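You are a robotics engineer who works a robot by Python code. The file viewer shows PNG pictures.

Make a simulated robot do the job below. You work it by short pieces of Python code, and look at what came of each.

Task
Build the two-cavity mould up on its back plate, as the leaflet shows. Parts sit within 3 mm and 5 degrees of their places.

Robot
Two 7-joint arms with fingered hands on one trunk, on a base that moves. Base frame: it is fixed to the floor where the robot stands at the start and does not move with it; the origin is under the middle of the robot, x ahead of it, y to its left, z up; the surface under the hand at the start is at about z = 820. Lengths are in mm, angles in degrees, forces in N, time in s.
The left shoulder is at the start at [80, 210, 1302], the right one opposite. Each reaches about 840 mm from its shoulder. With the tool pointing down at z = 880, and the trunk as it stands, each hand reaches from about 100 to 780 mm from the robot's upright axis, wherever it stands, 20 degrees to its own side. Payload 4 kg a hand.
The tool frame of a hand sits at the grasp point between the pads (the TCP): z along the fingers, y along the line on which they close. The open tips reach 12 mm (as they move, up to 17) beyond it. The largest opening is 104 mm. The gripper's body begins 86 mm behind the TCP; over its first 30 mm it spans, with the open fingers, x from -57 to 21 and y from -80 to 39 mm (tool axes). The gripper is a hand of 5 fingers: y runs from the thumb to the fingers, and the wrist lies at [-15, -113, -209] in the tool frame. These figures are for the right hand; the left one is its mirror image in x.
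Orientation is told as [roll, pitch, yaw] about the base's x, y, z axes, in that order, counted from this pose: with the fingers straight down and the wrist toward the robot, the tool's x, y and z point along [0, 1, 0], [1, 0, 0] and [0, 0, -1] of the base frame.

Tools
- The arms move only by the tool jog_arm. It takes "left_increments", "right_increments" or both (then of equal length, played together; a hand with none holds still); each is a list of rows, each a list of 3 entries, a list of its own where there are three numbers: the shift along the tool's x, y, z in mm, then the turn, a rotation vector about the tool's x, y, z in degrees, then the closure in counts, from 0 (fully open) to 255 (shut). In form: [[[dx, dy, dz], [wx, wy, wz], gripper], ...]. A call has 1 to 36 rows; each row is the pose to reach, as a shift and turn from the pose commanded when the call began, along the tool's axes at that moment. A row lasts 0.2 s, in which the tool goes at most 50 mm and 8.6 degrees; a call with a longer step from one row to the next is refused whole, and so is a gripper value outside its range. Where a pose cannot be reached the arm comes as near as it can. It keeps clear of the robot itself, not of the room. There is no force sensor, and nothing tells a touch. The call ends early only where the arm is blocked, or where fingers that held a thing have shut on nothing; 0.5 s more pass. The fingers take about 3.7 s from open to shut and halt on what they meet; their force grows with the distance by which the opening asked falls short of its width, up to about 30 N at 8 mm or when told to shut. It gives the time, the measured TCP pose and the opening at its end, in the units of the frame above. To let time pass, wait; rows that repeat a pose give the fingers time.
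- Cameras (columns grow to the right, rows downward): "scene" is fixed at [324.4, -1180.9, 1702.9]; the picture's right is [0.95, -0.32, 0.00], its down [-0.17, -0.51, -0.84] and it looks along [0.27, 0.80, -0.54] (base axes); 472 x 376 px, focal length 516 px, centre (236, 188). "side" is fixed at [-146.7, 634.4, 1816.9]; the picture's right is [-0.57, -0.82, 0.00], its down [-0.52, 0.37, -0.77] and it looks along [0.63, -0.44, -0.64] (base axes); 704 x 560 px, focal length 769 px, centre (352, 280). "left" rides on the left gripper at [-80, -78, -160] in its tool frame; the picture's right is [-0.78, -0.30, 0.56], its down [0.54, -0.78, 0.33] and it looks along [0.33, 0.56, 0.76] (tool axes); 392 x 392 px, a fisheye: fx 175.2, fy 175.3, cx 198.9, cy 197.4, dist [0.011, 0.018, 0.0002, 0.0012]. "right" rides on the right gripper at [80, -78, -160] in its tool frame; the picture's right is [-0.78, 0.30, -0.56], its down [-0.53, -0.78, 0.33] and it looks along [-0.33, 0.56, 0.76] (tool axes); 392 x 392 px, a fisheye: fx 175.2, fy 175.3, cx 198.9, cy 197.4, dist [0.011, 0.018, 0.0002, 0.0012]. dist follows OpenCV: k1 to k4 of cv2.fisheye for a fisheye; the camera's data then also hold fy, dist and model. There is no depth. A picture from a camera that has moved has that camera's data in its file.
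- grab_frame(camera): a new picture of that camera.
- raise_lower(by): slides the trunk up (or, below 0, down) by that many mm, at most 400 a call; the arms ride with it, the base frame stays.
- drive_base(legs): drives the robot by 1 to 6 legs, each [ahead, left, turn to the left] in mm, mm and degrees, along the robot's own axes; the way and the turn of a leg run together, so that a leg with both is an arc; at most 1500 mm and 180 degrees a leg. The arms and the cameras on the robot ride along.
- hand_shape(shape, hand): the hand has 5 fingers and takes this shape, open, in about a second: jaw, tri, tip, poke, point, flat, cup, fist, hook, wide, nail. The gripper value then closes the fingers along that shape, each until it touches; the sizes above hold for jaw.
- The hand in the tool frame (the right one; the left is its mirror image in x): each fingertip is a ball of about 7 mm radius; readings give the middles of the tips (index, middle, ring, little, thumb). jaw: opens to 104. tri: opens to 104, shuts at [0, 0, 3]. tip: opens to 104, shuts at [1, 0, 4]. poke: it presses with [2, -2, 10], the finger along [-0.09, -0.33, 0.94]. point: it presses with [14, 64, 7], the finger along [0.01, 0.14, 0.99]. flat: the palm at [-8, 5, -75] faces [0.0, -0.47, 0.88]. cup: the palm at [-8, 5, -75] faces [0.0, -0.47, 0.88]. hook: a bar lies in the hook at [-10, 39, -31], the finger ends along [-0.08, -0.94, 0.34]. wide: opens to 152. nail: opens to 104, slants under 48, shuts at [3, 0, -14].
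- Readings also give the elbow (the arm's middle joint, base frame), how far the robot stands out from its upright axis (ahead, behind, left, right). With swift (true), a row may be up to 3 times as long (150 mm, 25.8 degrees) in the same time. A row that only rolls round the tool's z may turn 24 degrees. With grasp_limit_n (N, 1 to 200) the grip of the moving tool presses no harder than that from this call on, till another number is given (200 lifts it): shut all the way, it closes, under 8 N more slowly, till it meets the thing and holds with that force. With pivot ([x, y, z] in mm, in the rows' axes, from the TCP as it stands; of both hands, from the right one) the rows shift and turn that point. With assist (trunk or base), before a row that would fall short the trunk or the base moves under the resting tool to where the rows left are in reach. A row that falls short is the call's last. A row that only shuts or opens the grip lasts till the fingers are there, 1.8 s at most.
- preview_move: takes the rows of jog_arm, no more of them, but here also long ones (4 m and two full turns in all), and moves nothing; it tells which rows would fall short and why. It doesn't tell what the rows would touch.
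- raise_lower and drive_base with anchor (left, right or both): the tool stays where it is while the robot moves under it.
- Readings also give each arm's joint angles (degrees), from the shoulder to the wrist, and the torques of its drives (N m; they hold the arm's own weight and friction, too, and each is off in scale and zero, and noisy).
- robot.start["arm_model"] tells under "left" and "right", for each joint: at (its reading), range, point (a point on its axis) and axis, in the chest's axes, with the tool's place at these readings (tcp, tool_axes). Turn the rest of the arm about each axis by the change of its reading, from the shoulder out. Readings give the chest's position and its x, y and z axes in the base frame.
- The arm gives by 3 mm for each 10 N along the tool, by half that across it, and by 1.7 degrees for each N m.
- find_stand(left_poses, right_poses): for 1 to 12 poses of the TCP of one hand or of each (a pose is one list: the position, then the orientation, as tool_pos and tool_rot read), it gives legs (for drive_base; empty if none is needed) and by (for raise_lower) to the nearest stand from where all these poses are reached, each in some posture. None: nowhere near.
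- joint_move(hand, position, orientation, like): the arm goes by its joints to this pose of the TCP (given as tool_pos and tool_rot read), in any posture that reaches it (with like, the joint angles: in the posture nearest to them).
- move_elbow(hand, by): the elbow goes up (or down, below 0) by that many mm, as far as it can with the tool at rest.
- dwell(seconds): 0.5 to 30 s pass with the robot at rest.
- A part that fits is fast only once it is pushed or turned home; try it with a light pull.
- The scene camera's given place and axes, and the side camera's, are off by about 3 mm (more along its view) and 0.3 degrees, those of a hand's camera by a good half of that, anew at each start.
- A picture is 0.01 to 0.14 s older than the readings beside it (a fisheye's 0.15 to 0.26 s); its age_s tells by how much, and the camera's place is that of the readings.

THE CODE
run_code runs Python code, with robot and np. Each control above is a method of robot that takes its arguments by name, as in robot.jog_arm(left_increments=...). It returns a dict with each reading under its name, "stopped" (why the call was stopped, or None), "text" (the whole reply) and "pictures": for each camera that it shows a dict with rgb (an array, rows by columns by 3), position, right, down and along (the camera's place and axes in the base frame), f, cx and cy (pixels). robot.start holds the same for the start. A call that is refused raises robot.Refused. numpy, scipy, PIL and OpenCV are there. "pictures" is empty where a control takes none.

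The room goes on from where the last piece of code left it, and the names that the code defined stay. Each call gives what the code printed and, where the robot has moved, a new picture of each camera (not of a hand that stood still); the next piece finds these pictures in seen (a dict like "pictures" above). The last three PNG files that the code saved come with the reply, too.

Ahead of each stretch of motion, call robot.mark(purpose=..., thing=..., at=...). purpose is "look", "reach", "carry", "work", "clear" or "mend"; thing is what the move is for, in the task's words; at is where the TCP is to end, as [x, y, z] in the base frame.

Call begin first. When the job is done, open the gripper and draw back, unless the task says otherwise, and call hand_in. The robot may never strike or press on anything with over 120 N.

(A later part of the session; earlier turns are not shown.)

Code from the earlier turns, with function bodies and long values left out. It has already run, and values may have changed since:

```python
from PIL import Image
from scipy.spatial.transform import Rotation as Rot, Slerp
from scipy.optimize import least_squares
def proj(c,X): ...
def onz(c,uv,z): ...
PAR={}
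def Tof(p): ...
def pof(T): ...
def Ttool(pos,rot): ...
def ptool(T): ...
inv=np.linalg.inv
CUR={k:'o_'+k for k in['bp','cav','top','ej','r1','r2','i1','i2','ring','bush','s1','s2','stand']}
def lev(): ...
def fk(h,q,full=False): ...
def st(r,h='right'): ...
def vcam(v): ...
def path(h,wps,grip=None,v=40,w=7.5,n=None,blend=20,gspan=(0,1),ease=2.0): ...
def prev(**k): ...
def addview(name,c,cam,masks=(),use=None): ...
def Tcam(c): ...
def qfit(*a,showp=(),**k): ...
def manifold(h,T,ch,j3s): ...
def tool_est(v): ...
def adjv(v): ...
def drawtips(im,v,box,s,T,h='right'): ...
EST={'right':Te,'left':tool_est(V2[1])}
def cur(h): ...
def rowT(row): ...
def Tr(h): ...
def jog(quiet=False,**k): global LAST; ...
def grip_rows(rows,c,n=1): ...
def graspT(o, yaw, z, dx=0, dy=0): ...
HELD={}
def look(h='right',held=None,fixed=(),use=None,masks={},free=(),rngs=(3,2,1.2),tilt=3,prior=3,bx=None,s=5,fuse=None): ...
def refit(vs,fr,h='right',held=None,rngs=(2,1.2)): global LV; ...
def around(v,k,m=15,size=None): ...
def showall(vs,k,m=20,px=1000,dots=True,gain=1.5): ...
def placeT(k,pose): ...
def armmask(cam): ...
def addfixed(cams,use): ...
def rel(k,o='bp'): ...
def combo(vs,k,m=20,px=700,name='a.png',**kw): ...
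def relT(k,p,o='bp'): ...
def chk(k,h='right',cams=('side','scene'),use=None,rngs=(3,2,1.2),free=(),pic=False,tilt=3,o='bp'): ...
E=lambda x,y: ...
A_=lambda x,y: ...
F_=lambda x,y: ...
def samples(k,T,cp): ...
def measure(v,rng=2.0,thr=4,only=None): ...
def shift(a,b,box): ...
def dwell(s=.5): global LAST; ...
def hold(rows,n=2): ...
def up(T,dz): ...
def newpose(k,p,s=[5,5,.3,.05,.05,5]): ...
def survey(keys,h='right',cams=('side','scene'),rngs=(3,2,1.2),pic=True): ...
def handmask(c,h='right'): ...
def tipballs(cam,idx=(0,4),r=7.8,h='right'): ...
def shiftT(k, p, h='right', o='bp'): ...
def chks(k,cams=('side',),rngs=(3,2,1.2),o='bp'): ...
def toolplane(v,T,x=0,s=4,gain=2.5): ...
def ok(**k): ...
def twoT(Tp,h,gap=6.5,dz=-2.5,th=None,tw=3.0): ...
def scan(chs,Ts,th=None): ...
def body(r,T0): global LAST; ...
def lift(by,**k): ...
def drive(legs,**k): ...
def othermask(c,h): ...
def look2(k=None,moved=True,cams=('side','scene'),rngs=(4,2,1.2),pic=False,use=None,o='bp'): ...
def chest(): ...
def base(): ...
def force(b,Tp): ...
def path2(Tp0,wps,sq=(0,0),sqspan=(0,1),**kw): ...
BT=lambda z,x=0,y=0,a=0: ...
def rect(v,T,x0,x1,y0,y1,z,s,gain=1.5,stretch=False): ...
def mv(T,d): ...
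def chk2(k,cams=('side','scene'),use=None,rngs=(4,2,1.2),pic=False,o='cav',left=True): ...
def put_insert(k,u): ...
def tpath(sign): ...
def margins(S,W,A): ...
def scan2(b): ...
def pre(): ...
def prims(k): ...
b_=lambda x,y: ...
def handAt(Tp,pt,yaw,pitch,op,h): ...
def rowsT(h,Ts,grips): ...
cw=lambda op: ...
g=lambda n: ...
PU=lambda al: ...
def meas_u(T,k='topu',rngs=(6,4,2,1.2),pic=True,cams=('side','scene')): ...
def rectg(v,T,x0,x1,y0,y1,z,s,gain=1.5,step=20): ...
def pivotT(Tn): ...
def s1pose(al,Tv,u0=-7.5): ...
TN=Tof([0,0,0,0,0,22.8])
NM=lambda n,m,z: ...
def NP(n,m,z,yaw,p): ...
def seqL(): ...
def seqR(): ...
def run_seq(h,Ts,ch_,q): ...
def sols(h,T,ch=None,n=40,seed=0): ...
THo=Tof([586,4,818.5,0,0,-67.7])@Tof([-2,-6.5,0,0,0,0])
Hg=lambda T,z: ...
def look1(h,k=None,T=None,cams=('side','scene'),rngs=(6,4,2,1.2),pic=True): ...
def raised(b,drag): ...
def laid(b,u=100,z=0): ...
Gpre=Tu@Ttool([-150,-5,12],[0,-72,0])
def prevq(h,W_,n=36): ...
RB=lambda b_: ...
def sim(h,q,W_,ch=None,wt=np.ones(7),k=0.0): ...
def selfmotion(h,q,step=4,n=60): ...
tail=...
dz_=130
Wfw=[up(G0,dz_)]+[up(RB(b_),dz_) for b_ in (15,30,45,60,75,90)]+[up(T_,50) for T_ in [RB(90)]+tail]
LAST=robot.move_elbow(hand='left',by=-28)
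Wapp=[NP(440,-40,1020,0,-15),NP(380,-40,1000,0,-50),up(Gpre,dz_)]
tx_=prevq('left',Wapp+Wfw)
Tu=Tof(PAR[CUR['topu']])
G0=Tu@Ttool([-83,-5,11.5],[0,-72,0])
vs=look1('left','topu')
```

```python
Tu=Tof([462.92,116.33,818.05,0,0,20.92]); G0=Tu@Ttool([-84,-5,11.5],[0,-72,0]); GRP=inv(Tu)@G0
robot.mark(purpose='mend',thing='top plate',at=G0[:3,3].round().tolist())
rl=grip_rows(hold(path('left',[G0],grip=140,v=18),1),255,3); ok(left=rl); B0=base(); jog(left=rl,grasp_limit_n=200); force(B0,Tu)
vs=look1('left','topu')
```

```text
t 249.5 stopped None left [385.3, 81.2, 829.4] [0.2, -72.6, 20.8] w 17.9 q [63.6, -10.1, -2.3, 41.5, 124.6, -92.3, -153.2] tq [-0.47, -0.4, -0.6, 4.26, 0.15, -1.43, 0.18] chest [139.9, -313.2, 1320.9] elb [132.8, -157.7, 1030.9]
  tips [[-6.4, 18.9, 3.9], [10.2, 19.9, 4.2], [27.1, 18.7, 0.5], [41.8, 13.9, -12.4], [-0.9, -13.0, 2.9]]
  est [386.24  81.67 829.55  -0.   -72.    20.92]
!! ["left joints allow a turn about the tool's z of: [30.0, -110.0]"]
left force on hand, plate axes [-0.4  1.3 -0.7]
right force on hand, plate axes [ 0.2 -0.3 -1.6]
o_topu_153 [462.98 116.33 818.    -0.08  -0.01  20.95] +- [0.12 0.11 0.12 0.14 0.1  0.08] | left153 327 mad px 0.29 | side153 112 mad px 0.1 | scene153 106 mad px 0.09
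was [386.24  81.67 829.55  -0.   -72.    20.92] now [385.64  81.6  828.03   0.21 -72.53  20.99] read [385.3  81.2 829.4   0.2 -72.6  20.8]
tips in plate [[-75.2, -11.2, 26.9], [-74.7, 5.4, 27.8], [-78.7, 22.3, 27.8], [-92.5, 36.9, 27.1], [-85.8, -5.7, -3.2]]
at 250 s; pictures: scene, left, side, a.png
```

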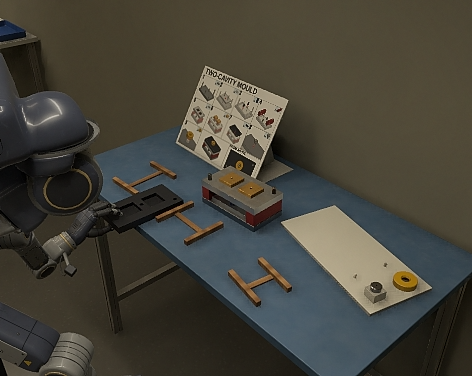

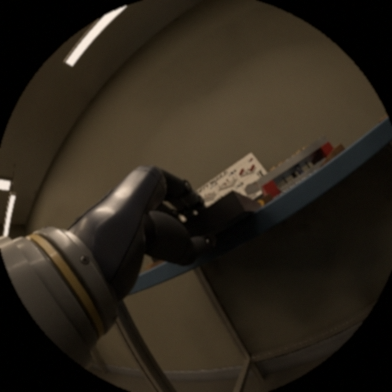

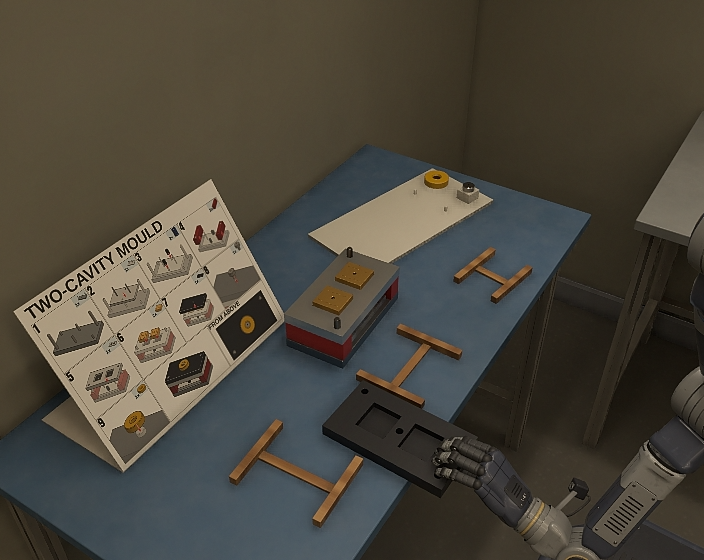

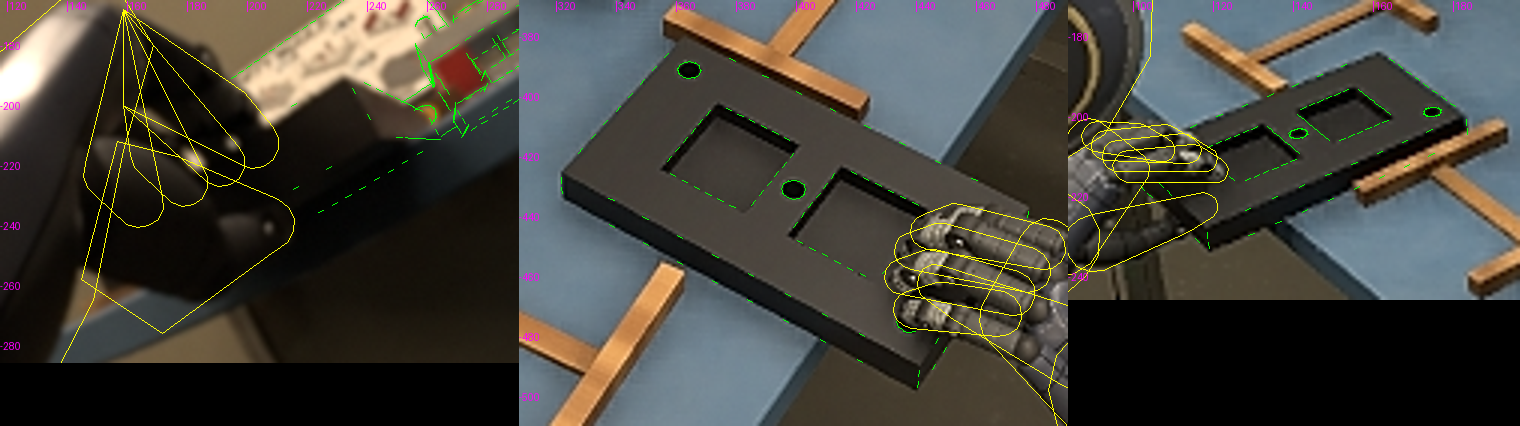

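```python
GRP=inv(Tu)@EST['left']
RP=lambda b_:raised(b_,np.interp(b_,[0,30,90],[0,0,32])); RB=lambda b_:RP(b_)@GRP
tail=[up(RB(90),30),NP(540,-160,1036,45,28),laid(68,95,24)@GRP,laid(68,95)@GRP,laid(50,95)@GRP,NP(535,-150,920,90,55),NP(535,-135,850,90,55)]
print(prevq('left',[RB(b_) for b_ in (15,30,45,60,75,90)]+[up(T_,-100) for T_ in [RB(90)]+tail]))
for o_ in sim('left',LAST['left_joint angles'],[RB(b_) for b_ in (15,30,45,60,75,90)]): print(o_[0].round(),round(o_[1]),round(o_[2]))
def eased(a,b,step):
    n=int(np.ceil(abs(b-a)/step+2)); tt=np.linspace(0,n,400); u=np.cumsum(np.minimum(1,np.minimum(tt,n-tt)/2)); u=(u-u[0])/(u[-1]-u[0]); return a+(b-a)*np.interp(np.arange(1,n+1),tt,u)
Ts=[RB(b_) for b_ in eased(0,40,3)]
robot.mark(purpose='mend',thing='top plate',at=RB(90)[:3,3].round().tolist())
rl=hold(rowsT('left',Ts,[255]*len(Ts))); ok(left=rl); jog(left=rl); force(B0,Tu)
vs=look1('left','topu',T=RP(40)); print(pof(inv(Tu)@Tof(PAR[CUR['topu']])@Tof([110,0,0,0,0,0])))
```

```text
every row is in reach
[  61.  -25.   -2.   79.  114.  -67. -133.] 21 4
[  53.  -30.   -5.  102.   89.  -46. -104.] 36 3
[ 52. -22. -15. 116.  42. -47. -55.] 31 4
[ 50.  -0. -28. 116.  16. -69. -20.] 29 4
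[ 41.  24. -31. 103.  16. -89.  -3.] 26 2
[ 32.  43. -30.  80.  22. -98.   3.] 17 2
t 253.8 stopped None left [429.6, 98.0, 952.2] [0.0, -32.5, 21.0] w 17.6 q [62.1, -27.3, -16.2, 113.6, 57.6, -48.7, -74.9] tq [0.32, 0.59, -1.31, 8.97, 1.15, 0.68, 0.22] chest [140.2, -313.6, 1320.8] elb [116.6, -240.6, 1062.0]
  tips [[-5.3, 18.8, 3.9], [10.7, 19.1, 3.5], [27.8, 18.5, 0.6], [41.5, 13.9, -12.3], [-1.0, -14.2, 2.7]]
  est [429.17  98.24 950.77   0.27 -32.53  20.95]
!! ["left joints allow a turn about the tool's z of: [290.0, -70.0]"]
left force on hand, plate axes [-2.4 -4.2 -6.5]
right force on hand, plate axes [ 0.3 -0.3 -1.8]
o_topu_154 [482.93 124.5  888.6   -0.14  39.96  21.26] +- [0.19 0.16 0.23 0.13 0.06 0.14] | left154 512 mad px 0.17 | side154 98 mad px 0.09 | scene154 98 mad px 0.11
was [429.17  98.24 950.77   0.27 -32.53  20.95] now [430.1   98.72 952.     0.04 -32.48  21.05] read [429.6  98.  952.2   0.  -32.5  21. ]
tips in plate [[-76.2, -10.3, 27.7], [-76.5, 5.7, 28.2], [-79.4, 22.8, 28.6], [-93.1, 36.5, 28.1], [-87.3, -5.8, -3.4]]
[105.92   0.99  -0.09  -0.14  39.96   0.34]
at 254 s; pictures: scene, left, side, a.png
```

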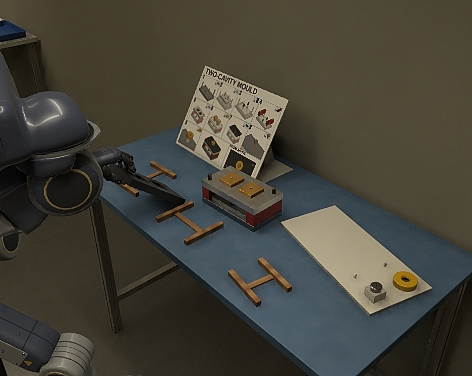

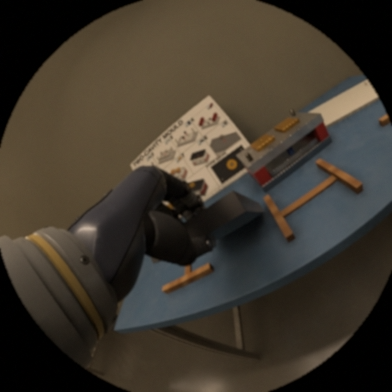

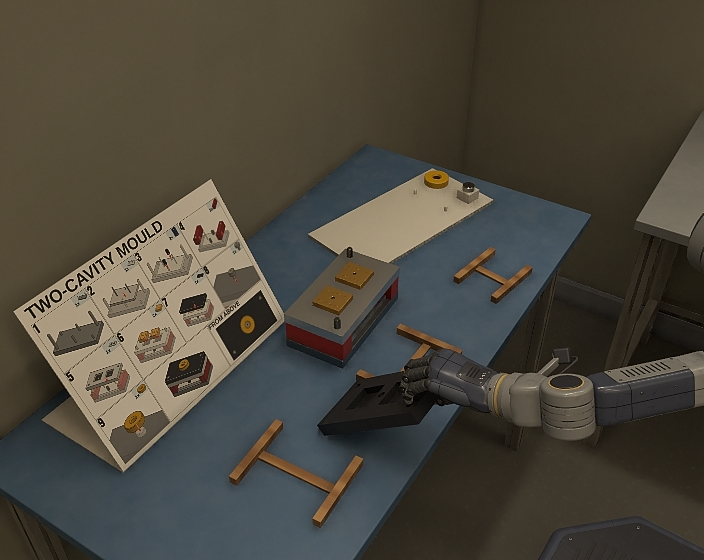

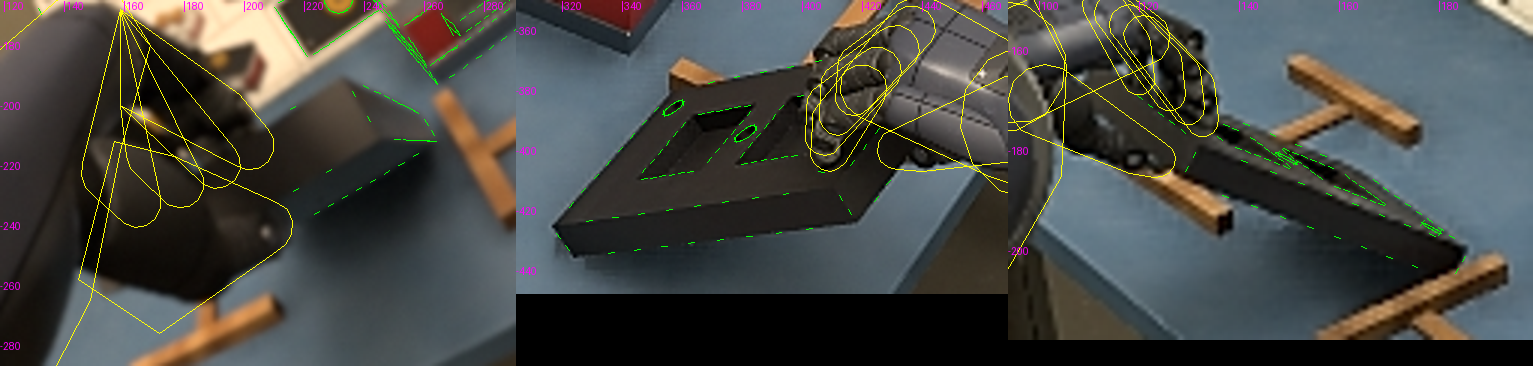

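```python
lift(100,anchor='left')
print(prevq('left',[RB(b_) for b_ in (45,60,75,90)]+tail))
for o_ in sim('left',LAST['left_joint angles'],[RB(b_) for b_ in (45,60,75,90)]+tail): print(o_[0].round(),round(o_[1]),round(o_[2]))
vs=look1('left','topu',T=RP(40),pic=False); print(pof(inv(Tu)@Tof(PAR[CUR['topu']])@Tof([110,0,0,0,0,0])))
```

```text
left [430.1   98.22 952.1    0.04 -32.38  21.15] [62.6, -24.6, -14.7, 93.1, 75.3, -43.0, -98.7]
right [ 282.35 -564.96  921.67   -0.29   39.81 -113.83] [12.7, -66.4, 26.9, 114.2, 34.2, -54.3, 88.8]
None [143.0, -313.4, 20.2] [141.2, -311.5, 1419.7] []
every row is in reach
[ 62. -23. -19.  97.  60. -41. -83.] 42 3
[ 66. -10. -38. 102.  20. -52. -36.] 41 4
[ 55.  16. -48.  94.  15. -70.  -5.] 42 3
[ 39.  38. -45.  73.  24. -81.   5.] 34 2
[ 39.  40. -45.  76.  26. -86.   6.] 29 1
[  23.   39.  -38.   74.   16. -101.   60.] 14 2
[   9.   36.  -26.   71.   18. -104.  109.] 11 2
[   8.   35.  -26.   68.   17. -100.  109.] 12 1
[ 20.  31. -18.  62.  30. -93.  89.] 16 2
[ 24.  31. -18.  53.  27. -85.  81.] 23 1
[ 23.  35. -18.  33.  30. -71.  73.] 31 3
o_topu_155 [482.47 124.6  888.86  -0.05  40.07  21.86] +- [0.19 0.16 0.23 0.13 0.06 0.13] | left155 515 mad px 0.18 | side155 100 mad px 0.1 | scene155 99 mad px 0.14
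was [430.1   98.22 952.1    0.04 -32.38  21.15] now [430.21  98.13 952.11   0.08 -32.53  21.19] read [429.6  97.5 952.3  -0.  -32.4  21.1]
tips in plate [[-76.1, -11.4, 28.0], [-76.2, 5.4, 28.1], [-79.1, 22.5, 28.5], [-92.2, 37.5, 29.1], [-87.1, -6.0, -3.5]]
[105.38   2.12   0.    -0.05  40.07   0.94]
at 256 s; pictures: scene, right, side
```

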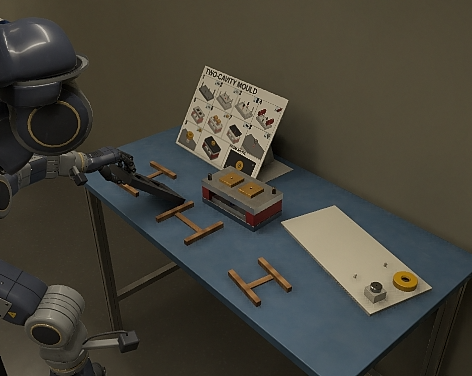

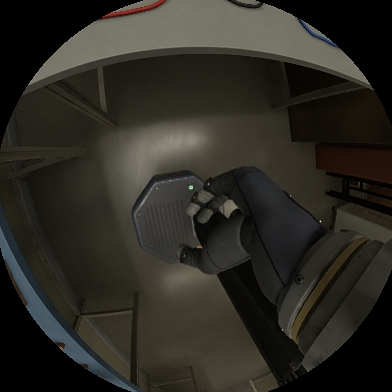

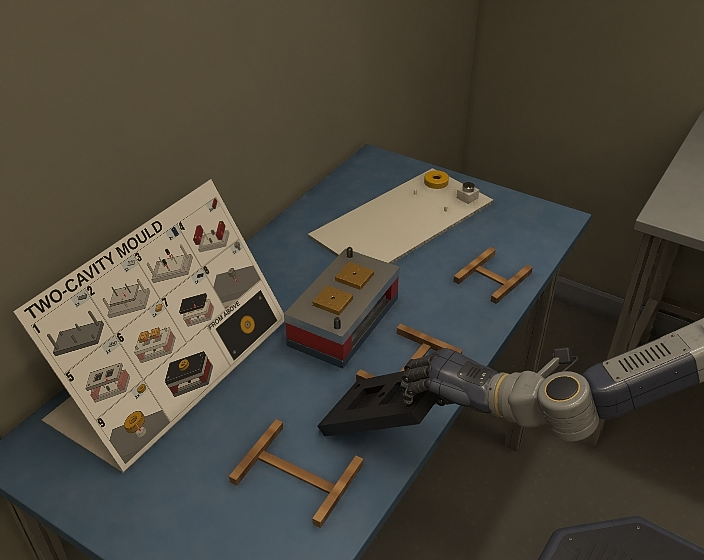

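```python
Ts=[RB(b_) for b_ in eased(40,90,3)]; Ts+=[up(Ts[-1],z_) for z_ in (2,5,8,11,12)]
rl=hold(rowsT('left',Ts,[255]*len(Ts))); ok(left=rl); jog(left=rl); force(B0,Tu)
vs=look1('left','topu',T=EST['left']@HELD['topuleft']); print(pof(inv(RP(90))@Tof(PAR[CUR['topu']])))
```

```text
t 261.1 stopped None left [548.1, 143.2, 1020.0] [0.1, 18.4, 20.9] w 16.2 q [39.0, 38.1, -44.1, 74.1, 24.4, -83.5, 4.6] tq [-0.04, 18.21, 3.99, 9.8, 0.05, 0.95, 0.04] chest [143.5, -310.9, 1419.9] elb [219.9, 67.3, 1173.9]
  tips [[-7.1, 20.3, 4.3], [11.4, 19.1, 4.6], [27.8, 18.5, 0.6], [43.1, 15.4, -11.9], [0.4, -11.7, 2.4]]
  est [ 546.83  143.22 1024.64    0.29   17.47   20.94]
!! ["left joints allow a turn about the tool's z of: [80.0, -110.0]"]
left force on hand, plate axes [  0.4  -2.4 -25.1]
right force on hand, plate axes [ 0.1 -0.2 -1.2]
o_topu_156 [532.66 145.45 930.37  96.73  85.17 119.01] +- [0.26 0.41 0.48 2.05 0.3  1.99] | left156 495 mad px 0.12 | side156 16 mad px 0.12 | scene156 30 mad px 0.03
was [ 546.83  143.22 1024.64    0.29   17.47   20.94] now [ 547.75  143.48 1019.92    0.48   18.41   20.75] read [ 548.1  143.2 1020.     0.1   18.4   20.9]
tips in plate [[-80.3, -8.4, 30.1], [-79.0, 10.1, 29.4], [-81.7, 26.7, 30.6], [-93.4, 42.9, 31.9], [-91.2, 0.8, 0.5]]
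[-2.32  2.3  -2.46 -1.33  0.68  4.78]
at 261 s; pictures: scene, left, side, a.png
```

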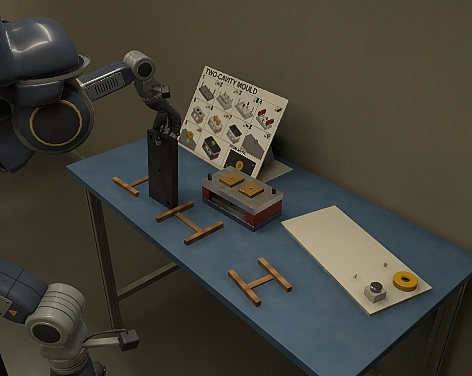

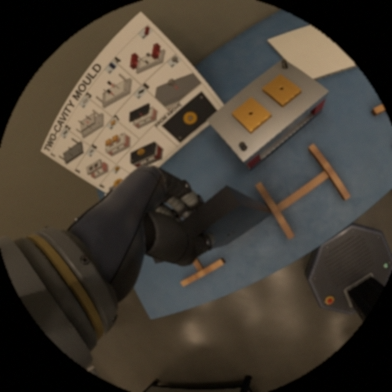

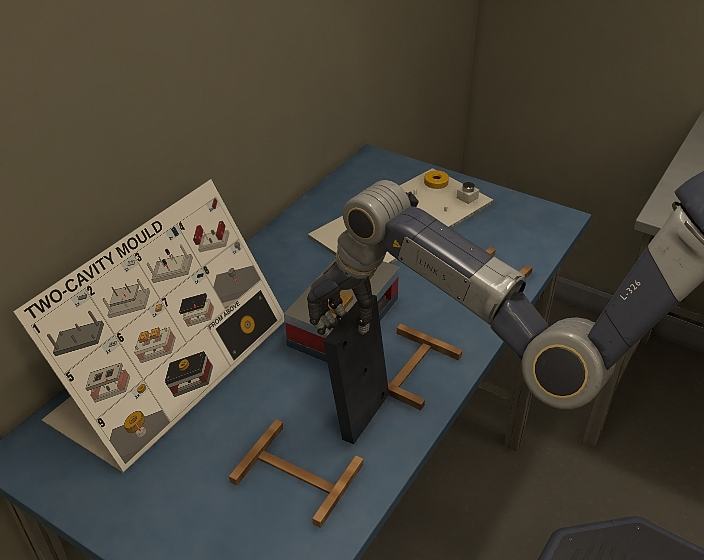

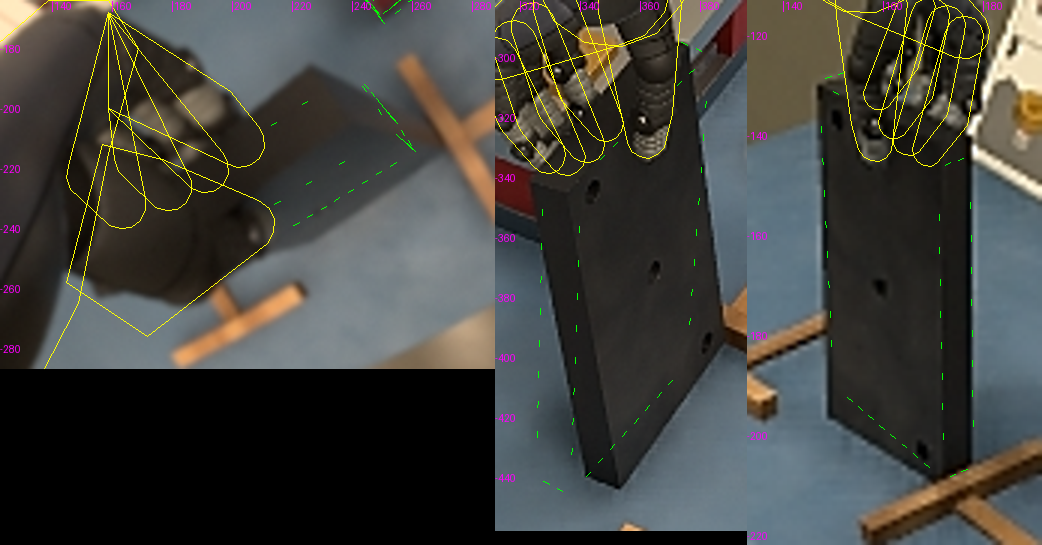

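```python
_prims3=prims
def prims(k):
    if k=='topv': return [('box',np.array([10.98,60.11,220.38]))]
    return _prims3(k)
U2V=Tof([110.19,0,10.98,0,-90,0])   # upright model frame in the upside-down plate frame
def ptfit(T0,obs):
    def rs(x):
        D=np.eye(4); D[:3,:3]=Rot.from_rotvec(np.radians(x[3:])).as_matrix(); D[:3,3]=x[:3]; T=T0@D; rs.T=T
        return np.concatenate([proj(vcam(v),(T@np.r_[X,1])[:3])-np.array(uv) for v,X,uv in obs])
    s=least_squares(rs,np.zeros(6)); print('res',rs(s.x).round(1)); return rs.T
Tn=ptfit(RP(90),[(vs[1],[-93,40,0],(344.7,343.3)),(vs[1],[0,0,0],(365,370.3)),(vs[1],[93,-40,0],(382.7,394.7)),(vs[1],[110,60,0],(353,443.7)),(vs[2],[-93,40,0],(150.6,136.3)),(vs[2],[0,0,0],(159,169.4)),(vs[2],[93,-40,0],(167.3,201.4)),(vs[2],[110,60,0],(148.8,194.9))])
del CUR['topu']; newpose('topv',pof(Tn@U2V))
def lookv(T=None,**kw):
    vs=look1('left','topv',T=T,**kw); Tn=Tof(PAR[CUR['topv']])@inv(U2V)
    print('tips',(inv(Tn)@EST['left']@np.c_[LAST['left_fingertips'],np.ones(5)].T).T[:,:3].round(1).tolist(),'grip',ptool(inv(Tn)@EST['left']))
    print('foot corners',(inv(TN)@Tn@np.array([[110,s_*60,z_,1] for s_ in (1,-1) for z_ in (0,22)]).T).T[:,:3].round(1).tolist()); return vs,Tn
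vs,Tn=lookv(rngs=(3,2,1.2))
```

```text
res [ 0.1  0.   0.   0.4 -0.1 -0.1  0.  -0.2  0.1 -0.5  0.1 -0.1  0.1  0.7 -0.2 -0.2]
o_topv_158 [531.8  131.8  820.45  -2.53   6.4   24.12] +- [0.24 0.24 0.25 0.09 0.12 0.22] | left158 513 mad px 0.11 | side158 33 mad px 0.1 | scene158 32 mad px 0.4
was [ 547.75  143.48 1019.92    0.48   18.41   20.75] now [ 547.7   143.7  1020.14    0.47   18.43   20.72] read [ 548.1  143.2 1020.     0.1   18.4   20.9]
tips in plate [[15.5, -12.2, 191.7], [15.4, 6.3, 192.8], [16.6, 22.4, 197.7], [17.1, 36.9, 211.5], [-14.9, -3.4, 200.7]]
tips [[-81.5, -12.2, 26.5], [-82.6, 6.3, 26.4], [-87.6, 22.4, 27.6], [-101.3, 36.9, 28.1], [-90.6, -3.4, -3.9]] grip [-90.41  -4.5    7.97  16.3  -77.53 -12.57]
foot corners [[528.8, -24.9, 819.2], [550.6, -24.4, 816.8], [532.1, -144.7, 824.5], [554.0, -144.2, 822.0]]
at 261 s; pictures: a.png
```

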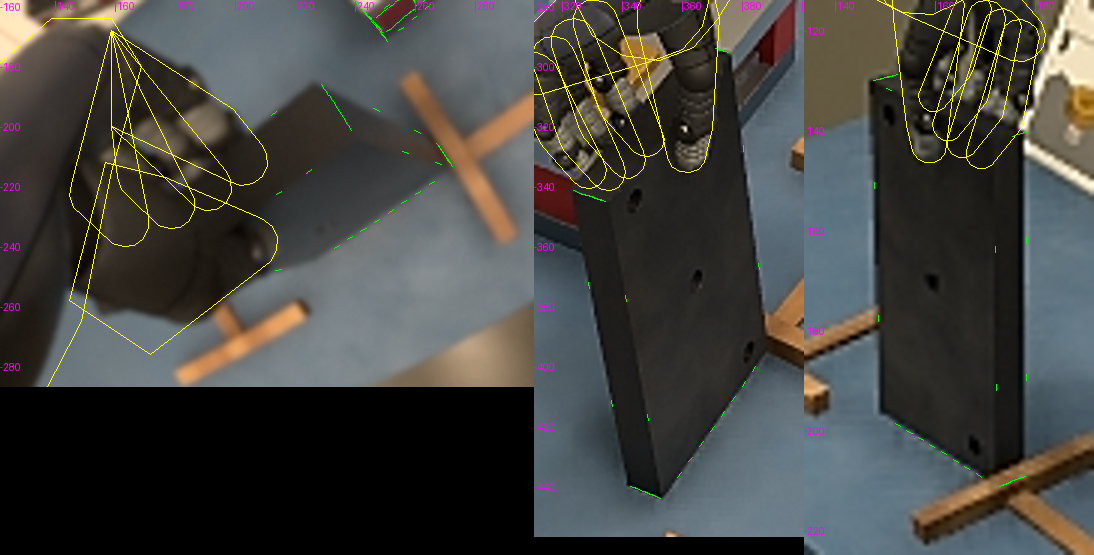

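```python
vsA=vs; TnA=Tn; B1=base()
Ts=[up(EST['left'],z_) for z_ in (1.5,3.5,5.5,7)]
jog(left=hold(rowsT('left',Ts,[255]*len(Ts)))); force(B1,Tu)
vs,Tn=lookv(T=up(Tof(PAR[CUR['topv']]),4),rngs=(4,3,2,1.2))
def pair(va,vb,x0,x1,y0,y1,s,gain=2.2):
    return np.hstack([np.array(Image.fromarray(np.clip(v_['c']['f32'][y0:y1,x0:x1]*gain,0,255).astype(np.uint8)).resize(((x1-x0)*s,(y1-y0)*s),Image.BICUBIC)) for v_ in (va,vb)])
Image.fromarray(np.hstack([pair(vsA[0],vs[0],190,280,160,280,5),pair(vsA[1],vs[1],315,395,300,450,4)])).save('/tmp/b.png')
```

```text
t 262.4 stopped None left [548.0, 143.4, 1026.1] [0.2, 18.4, 20.7] w 16.2 q [38.9, 38.6, -43.9, 74.6, 24.6, -84.4, 4.7] tq [-0.28, 18.17, 3.94, 9.73, 0.04, 0.95, 0.09] chest [143.4, -310.7, 1419.9] elb [220.8, 70.6, 1180.2]
  tips [[-7.1, 20.3, 4.3], [11.4, 19.1, 4.6], [27.8, 18.5, 0.6], [43.1, 15.4, -11.9], [0.4, -11.7, 2.4]]
  est [ 547.7   143.7  1027.14    0.47   18.43   20.72]
!! ["left joints allow a turn about the tool's z of: [80.0, -120.0]"]
left force on hand, plate axes [-0.2  0.   0.3]
right force on hand, plate axes [ 0.1  0.  -0.1]
o_topv_159 [529.33 133.07 828.1   -2.39   6.94  24.21] +- [0.22 0.23 0.21 0.09 0.1  0.21] | left159 507 mad px 0.13 | side159 34 mad px 0.06 | scene159 33 mad px 0.12
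was [ 547.7   143.7  1027.14    0.47   18.43   20.72] now [ 548.4   144.17 1026.03    0.41   18.31   20.68] read [ 548.   143.4 1026.1    0.2   18.4   20.7]
tips in plate [[16.4, -13.8, 190.4], [16.4, 4.7, 191.4], [17.6, 20.8, 196.3], [18.0, 35.4, 210.0], [-14.0, -4.8, 199.1]]
tips [[-80.2, -13.8, 27.4], [-81.2, 4.7, 27.3], [-86.1, 20.8, 28.6], [-99.8, 35.4, 28.9], [-88.9, -4.8, -3.1]] grip [-88.87  -6.     8.84  17.7  -78.12 -14.12]
foot corners [[526.9, -22.8, 827.1], [548.7, -22.3, 824.5], [530.4, -142.6, 832.1], [552.3, -142.1, 829.4]]
at 262 s; pictures: scene, left, side, a.png, b.png
```

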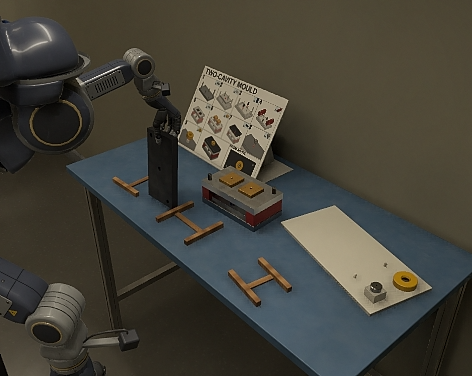

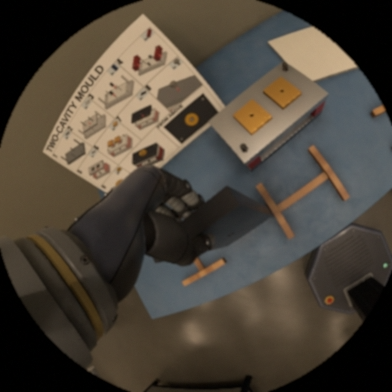

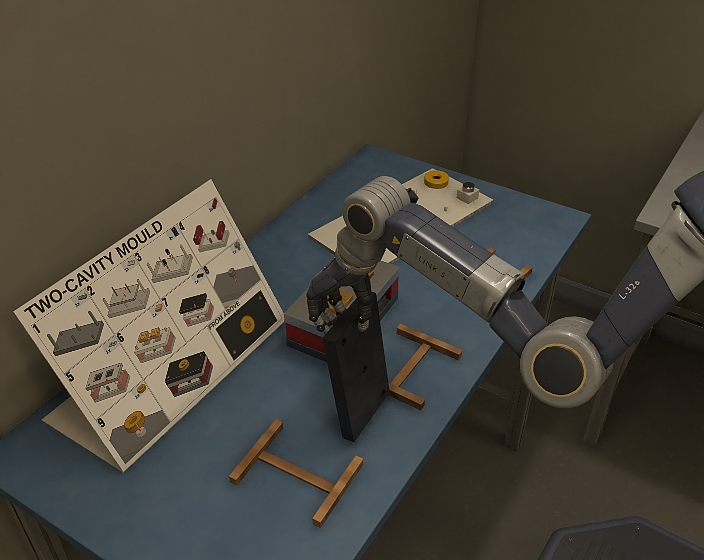

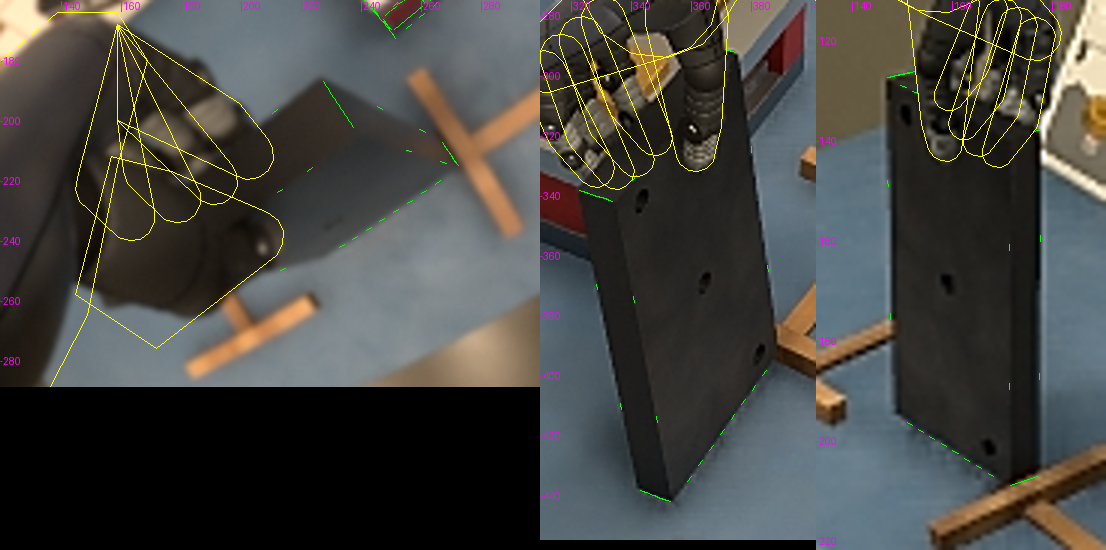

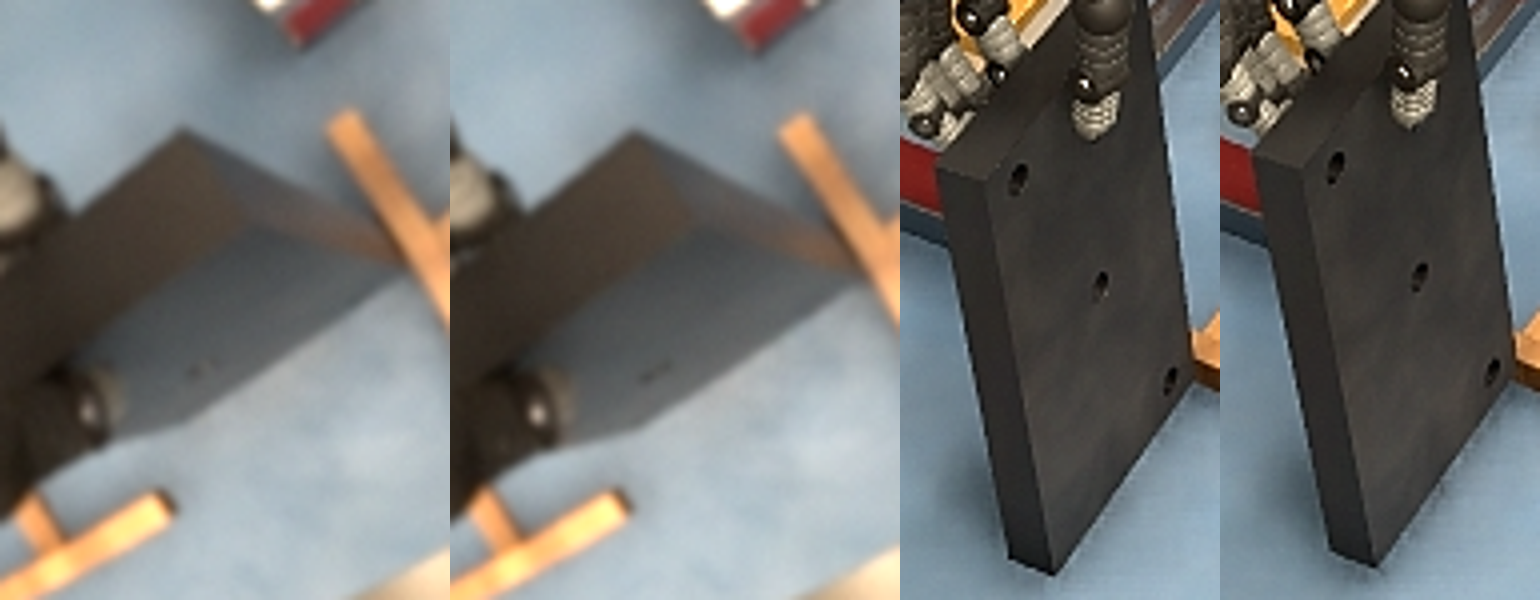

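```python
GRP=inv(Tn)@EST['left']
Tl1=laid(76,101,27)@GRP; Tl0=laid(76,101,9)@GRP
W_=[up(EST['left'],24),Tl1,Tl0]
for T_ in W_: print(ptool(inv(TN)@T_))
for o_ in sim('left',LAST['left_joint angles'],W_+[laid(50,101)@GRP]): print(o_[0].round(),round(o_[1]),round(o_[2]))
rl=hold(path('left',W_,v=14,w=5,blend=14,ease=3)); print(len(rl))
lows=[(inv(TN)@EST['left']@rowT(r_)@inv(GRP)@np.array([[110,s_*60,z_,1] for s_ in (1,-1) for z_ in (0,22)]).T).T[:,:3] for r_ in rl]
print([(int(l_[:,1].min()),int(l_[:,1].max()),int(l_[:,0].max()),int(l_[:,2].min())) for l_ in lows])
print(robot.preview_move(left_increments=rl)['text'])
```

```text
[ 561.42  -79.6  1050.03    0.41   18.31   -2.12]
[ 540.7  -287.05 1041.64    2.49   25.5    86.31]
[ 540.7  -287.05 1023.64    2.49   25.5    86.31]
[ 38.  41. -43.  76.  26. -88.   5.] 27 1
[  -3.   44.  -29.   64.   10. -111.  114.] 4 2
[  -3.   42.  -29.   63.   10. -108.  114.] 5 1
[ 17.  33. -19.  63.  24. -95.  88.] 8 2
26
[(-142, -22, 552, 826), (-142, -22, 552, 833), (-144, -23, 552, 844), (-153, -32, 554, 848), (-166, -45, 557, 848), (-180, -58, 560, 847), (-193, -73, 562, 847), (-205, -88, 565, 847), (-218, -103, 568, 847), (-230, -119, 570, 846), (-242, -136, 573, 846), (-253, -153, 575, 846), (-264, -170, 578, 846), (-275, -188, 580, 846), (-286, -206, 582, 846), (-296, -225, 585, 846), (-306, -243, 587, 845), (-316, -262, 589, 845), (-325, -281, 590, 845), (-334, -300, 592, 845), (-341, -316, 593, 843), (-344, -321, 594, 836), (-344, -321, 594, 829), (-344, -321, 594, 827), (-344, -321, 594, 827), (-344, -321, 594, 827)]
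every row is in reach
left fingertips at the last pose, as now bent (base frame): [[609.0, -39.0, 1016.0], [591.0, -46.0, 1017.0], [577.0, -49.0, 1022.0], [561.0, -52.0, 1035.0], [611.0, -67.0, 1032.0]]
at 262 s; pictures: scene, side
```

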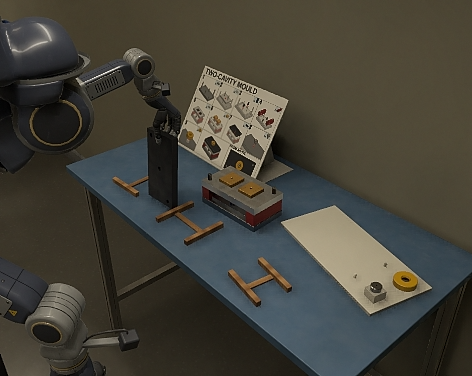

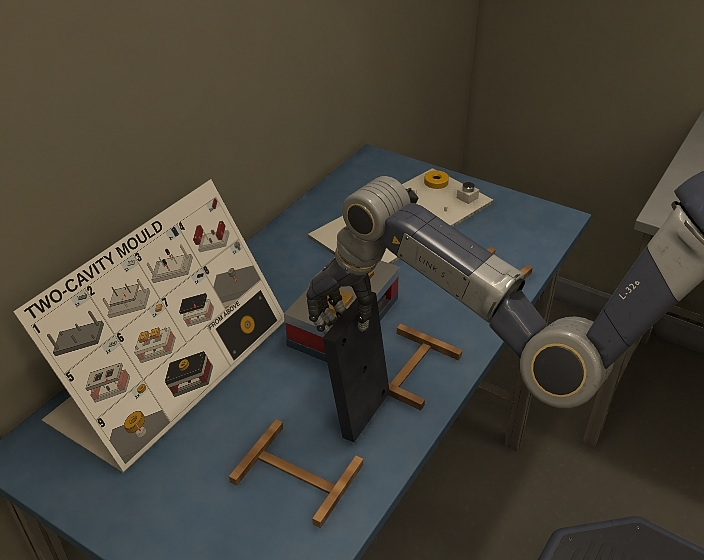

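```python
W_=[up(EST['left'],25),laid(73,104,28)@GRP,laid(73,104,9)@GRP]
rl=hold(path('left',W_,v=14,w=5,blend=12,ease=3)); ok(left=rl)
robot.mark(purpose='mend',thing='top plate',at=W_[-1][:3,3].round().tolist())
jog(left=rl)
vs,Tn=lookv(T=EST['left']@HELD['topvleft'],rngs=(8,6,4,2,1.2)); print('foot in H',(inv(THo)@Tn@np.array([[110,s_*60,22,1] for s_ in (1,-1)]).T).T.round(1),pof(inv(THo)@Tn@Tof([0,0,22,180,0,0])))
```

```text
t 268.5 stopped None left [605.1, -51.1, 1025.9] [2.1, 28.5, 108.9] w 16.9 q [-0.1, 40.3, -28.0, 66.7, 10.8, -107.7, 111.7] tq [0.19, 19.47, 2.32, 9.79, -0.05, -0.1, -0.03] chest [144.3, -311.2, 1420.5] elb [307.8, -18.8, 1179.3]
  tips [[-2.0, 20.2, 2.8], [11.4, 17.6, 3.4], [27.5, 15.5, 0.5], [42.3, 14.4, -12.7], [0.5, -11.8, 3.3]]
  est [ 606.95  -48.41 1021.53    2.3    28.49  109.02]
!! ["left joints allow a turn about the tool's z of: [220.0, -80.0]"]
o_topv_160 [622.4  -95.13 831.95  -0.27  14.46 119.19] +- [0.23 0.24 0.21 0.1  0.1  0.28] | left160 379 mad px 0.15 | side160 37 mad px 0.11 | scene160 37 mad px 0.16
was [ 606.95  -48.41 1021.53    2.3    28.49  109.02] now [ 604.86  -49.93 1025.62    2.33   28.41  108.69] read [ 605.1  -51.1 1025.9    2.1   28.5  108.9]
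tips in plate [[16.4, -12.5, 191.6], [16.3, 1.1, 192.9], [17.9, 16.8, 197.7], [22.6, 29.7, 212.0], [-13.8, -4.9, 199.2]]
tips [[-81.5, -12.5, 27.4], [-82.7, 1.1, 27.3], [-87.5, 16.8, 28.9], [-101.8, 29.7, 33.6], [-89.1, -4.9, -2.8]] grip [-89.3   -7.69   9.11  39.42 -72.99 -32.94]
foot corners [[478.5, -346.2, 834.6], [476.1, -325.0, 829.1], [597.7, -332.7, 835.2], [595.3, -311.5, 829.7]]
foot in H [[104.2 -58.3  10.6   1. ]
 [ 89.6  60.8  11.2   1. ]] [ 69.68  -2.54 117.39   1.06  75.53   7.98]
at 268 s; pictures: scene, left, side, a.png
```

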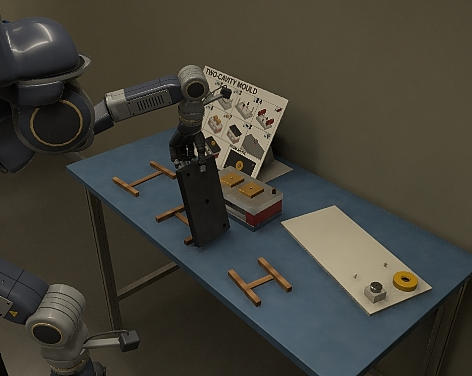

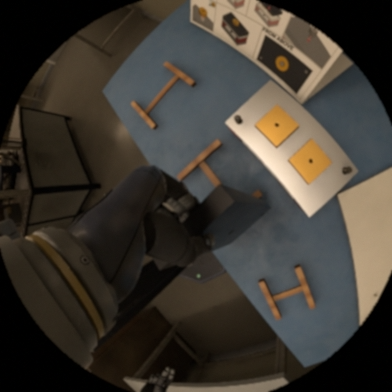

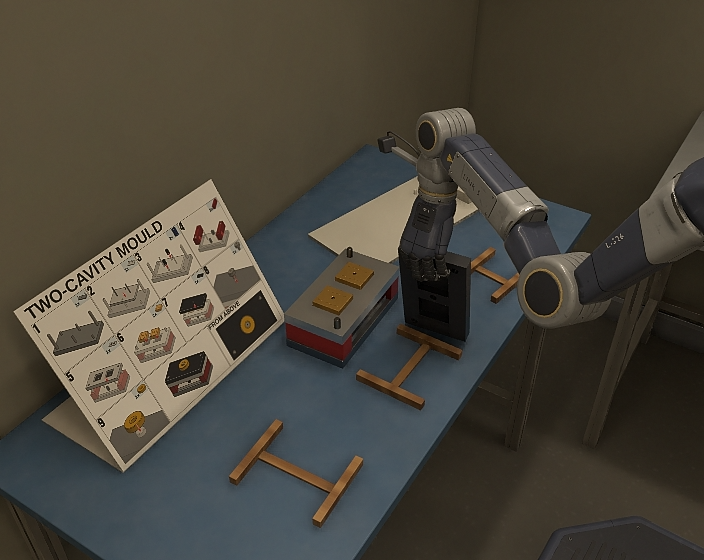

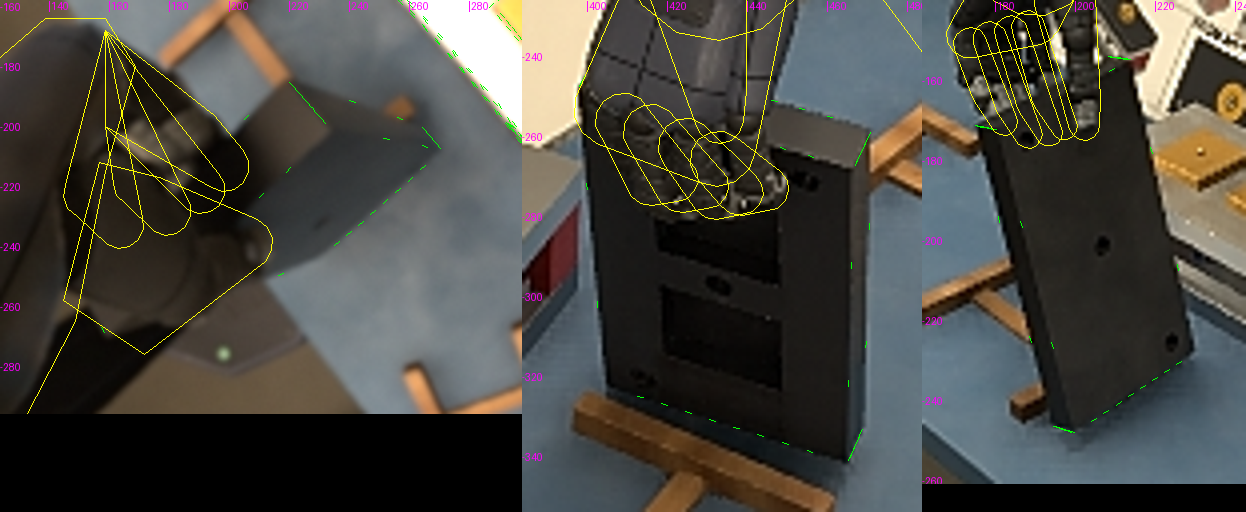

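```python
GRP=inv(Tn)@EST['left']
rl=path('left',[laid(73,102.5,7)@GRP,laid(72,102,-2.5)@GRP],v=4,w=2.5,blend=2)
Ts=[laid(b_,102,-2.5)@GRP for b_ in eased(72,50,2.5)]; rl=hold(rl+rowsT('left',Ts,[255]*len(Ts))); ok(left=rl)
robot.mark(purpose='mend',thing='top plate',at=Ts[-1][:3,3].round().tolist())
jog(left=rl)
U2T=Tof([0,0,21.95,180,0,0])
Tpl=EST['left']@inv(GRP)@U2T; del CUR['topv']; newpose('top',pof(Tpl))
def lookt(h='left',T=None,**kw):
    vs=look1(h,'top',T=T,**kw); Tp=Tof(PAR[CUR['top']]); print('in H',pof(inv(THo)@Tp),'foot',(inv(THo)@Tp@np.array([[110,s_*60,0,1] for s_ in (1,-1)]).T).T[:,:3].round(1).tolist(),'grip',ptool(inv(Tp)@EST[h])); return vs,Tp
vs,Tp=lookt(rngs=(8,6,4,2,1.2))
```

```text
t 272.8 stopped None left [579.1, 20.9, 978.0] [-5.1, 53.8, 97.1] w 16.3 q [17.4, 32.6, -17.6, 61.6, 26.6, -93.1, 79.5] tq [-0.71, 16.19, 1.4, 9.2, 1.3, -0.07, -0.07] chest [143.8, -311.3, 1421.1] elb [254.7, 4.5, 1156.9]
  tips [[-6.4, 19.6, 4.4], [11.6, 18.0, 3.2], [27.5, 15.5, 0.5], [42.3, 14.4, -12.7], [-0.3, -13.0, 3.6]]
  est [580.18  21.32 976.96  -4.89  53.39  96.83]
!! ["left joints allow a turn about the tool's z of: [130.0, -50.0]"]
o_top_162 [591.   -25.12 901.59   0.56  48.91 -69.66] +- [0.13 0.14 0.17 0.16 0.07 0.14] | left162 580 mad px 0.18 | side162 52 mad px 0.05 | scene162 92 mad px 0.1
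was [580.18  21.32 976.96  -4.89  53.39  96.83] now [579.42  23.14 977.7   -4.66  53.57  97.22] read [579.1  20.9 978.   -5.1  53.8  97.1]
tips in plate [[-80.6, 14.4, -4.2], [-83.4, -3.5, -5.5], [-87.7, -19.2, -6.0], [-101.8, -32.6, -9.9], [-89.2, 4.3, 26.2]]
in H [30.84  0.07 83.09  0.56 48.91 -1.96] foot [[105.6, 57.5, 0.6], [100.6, -62.4, -0.2]] grip [ -89.74    6.04   12.83 -146.02   75.01   28.98]
at 273 s; pictures: scene, left, side, a.png
```

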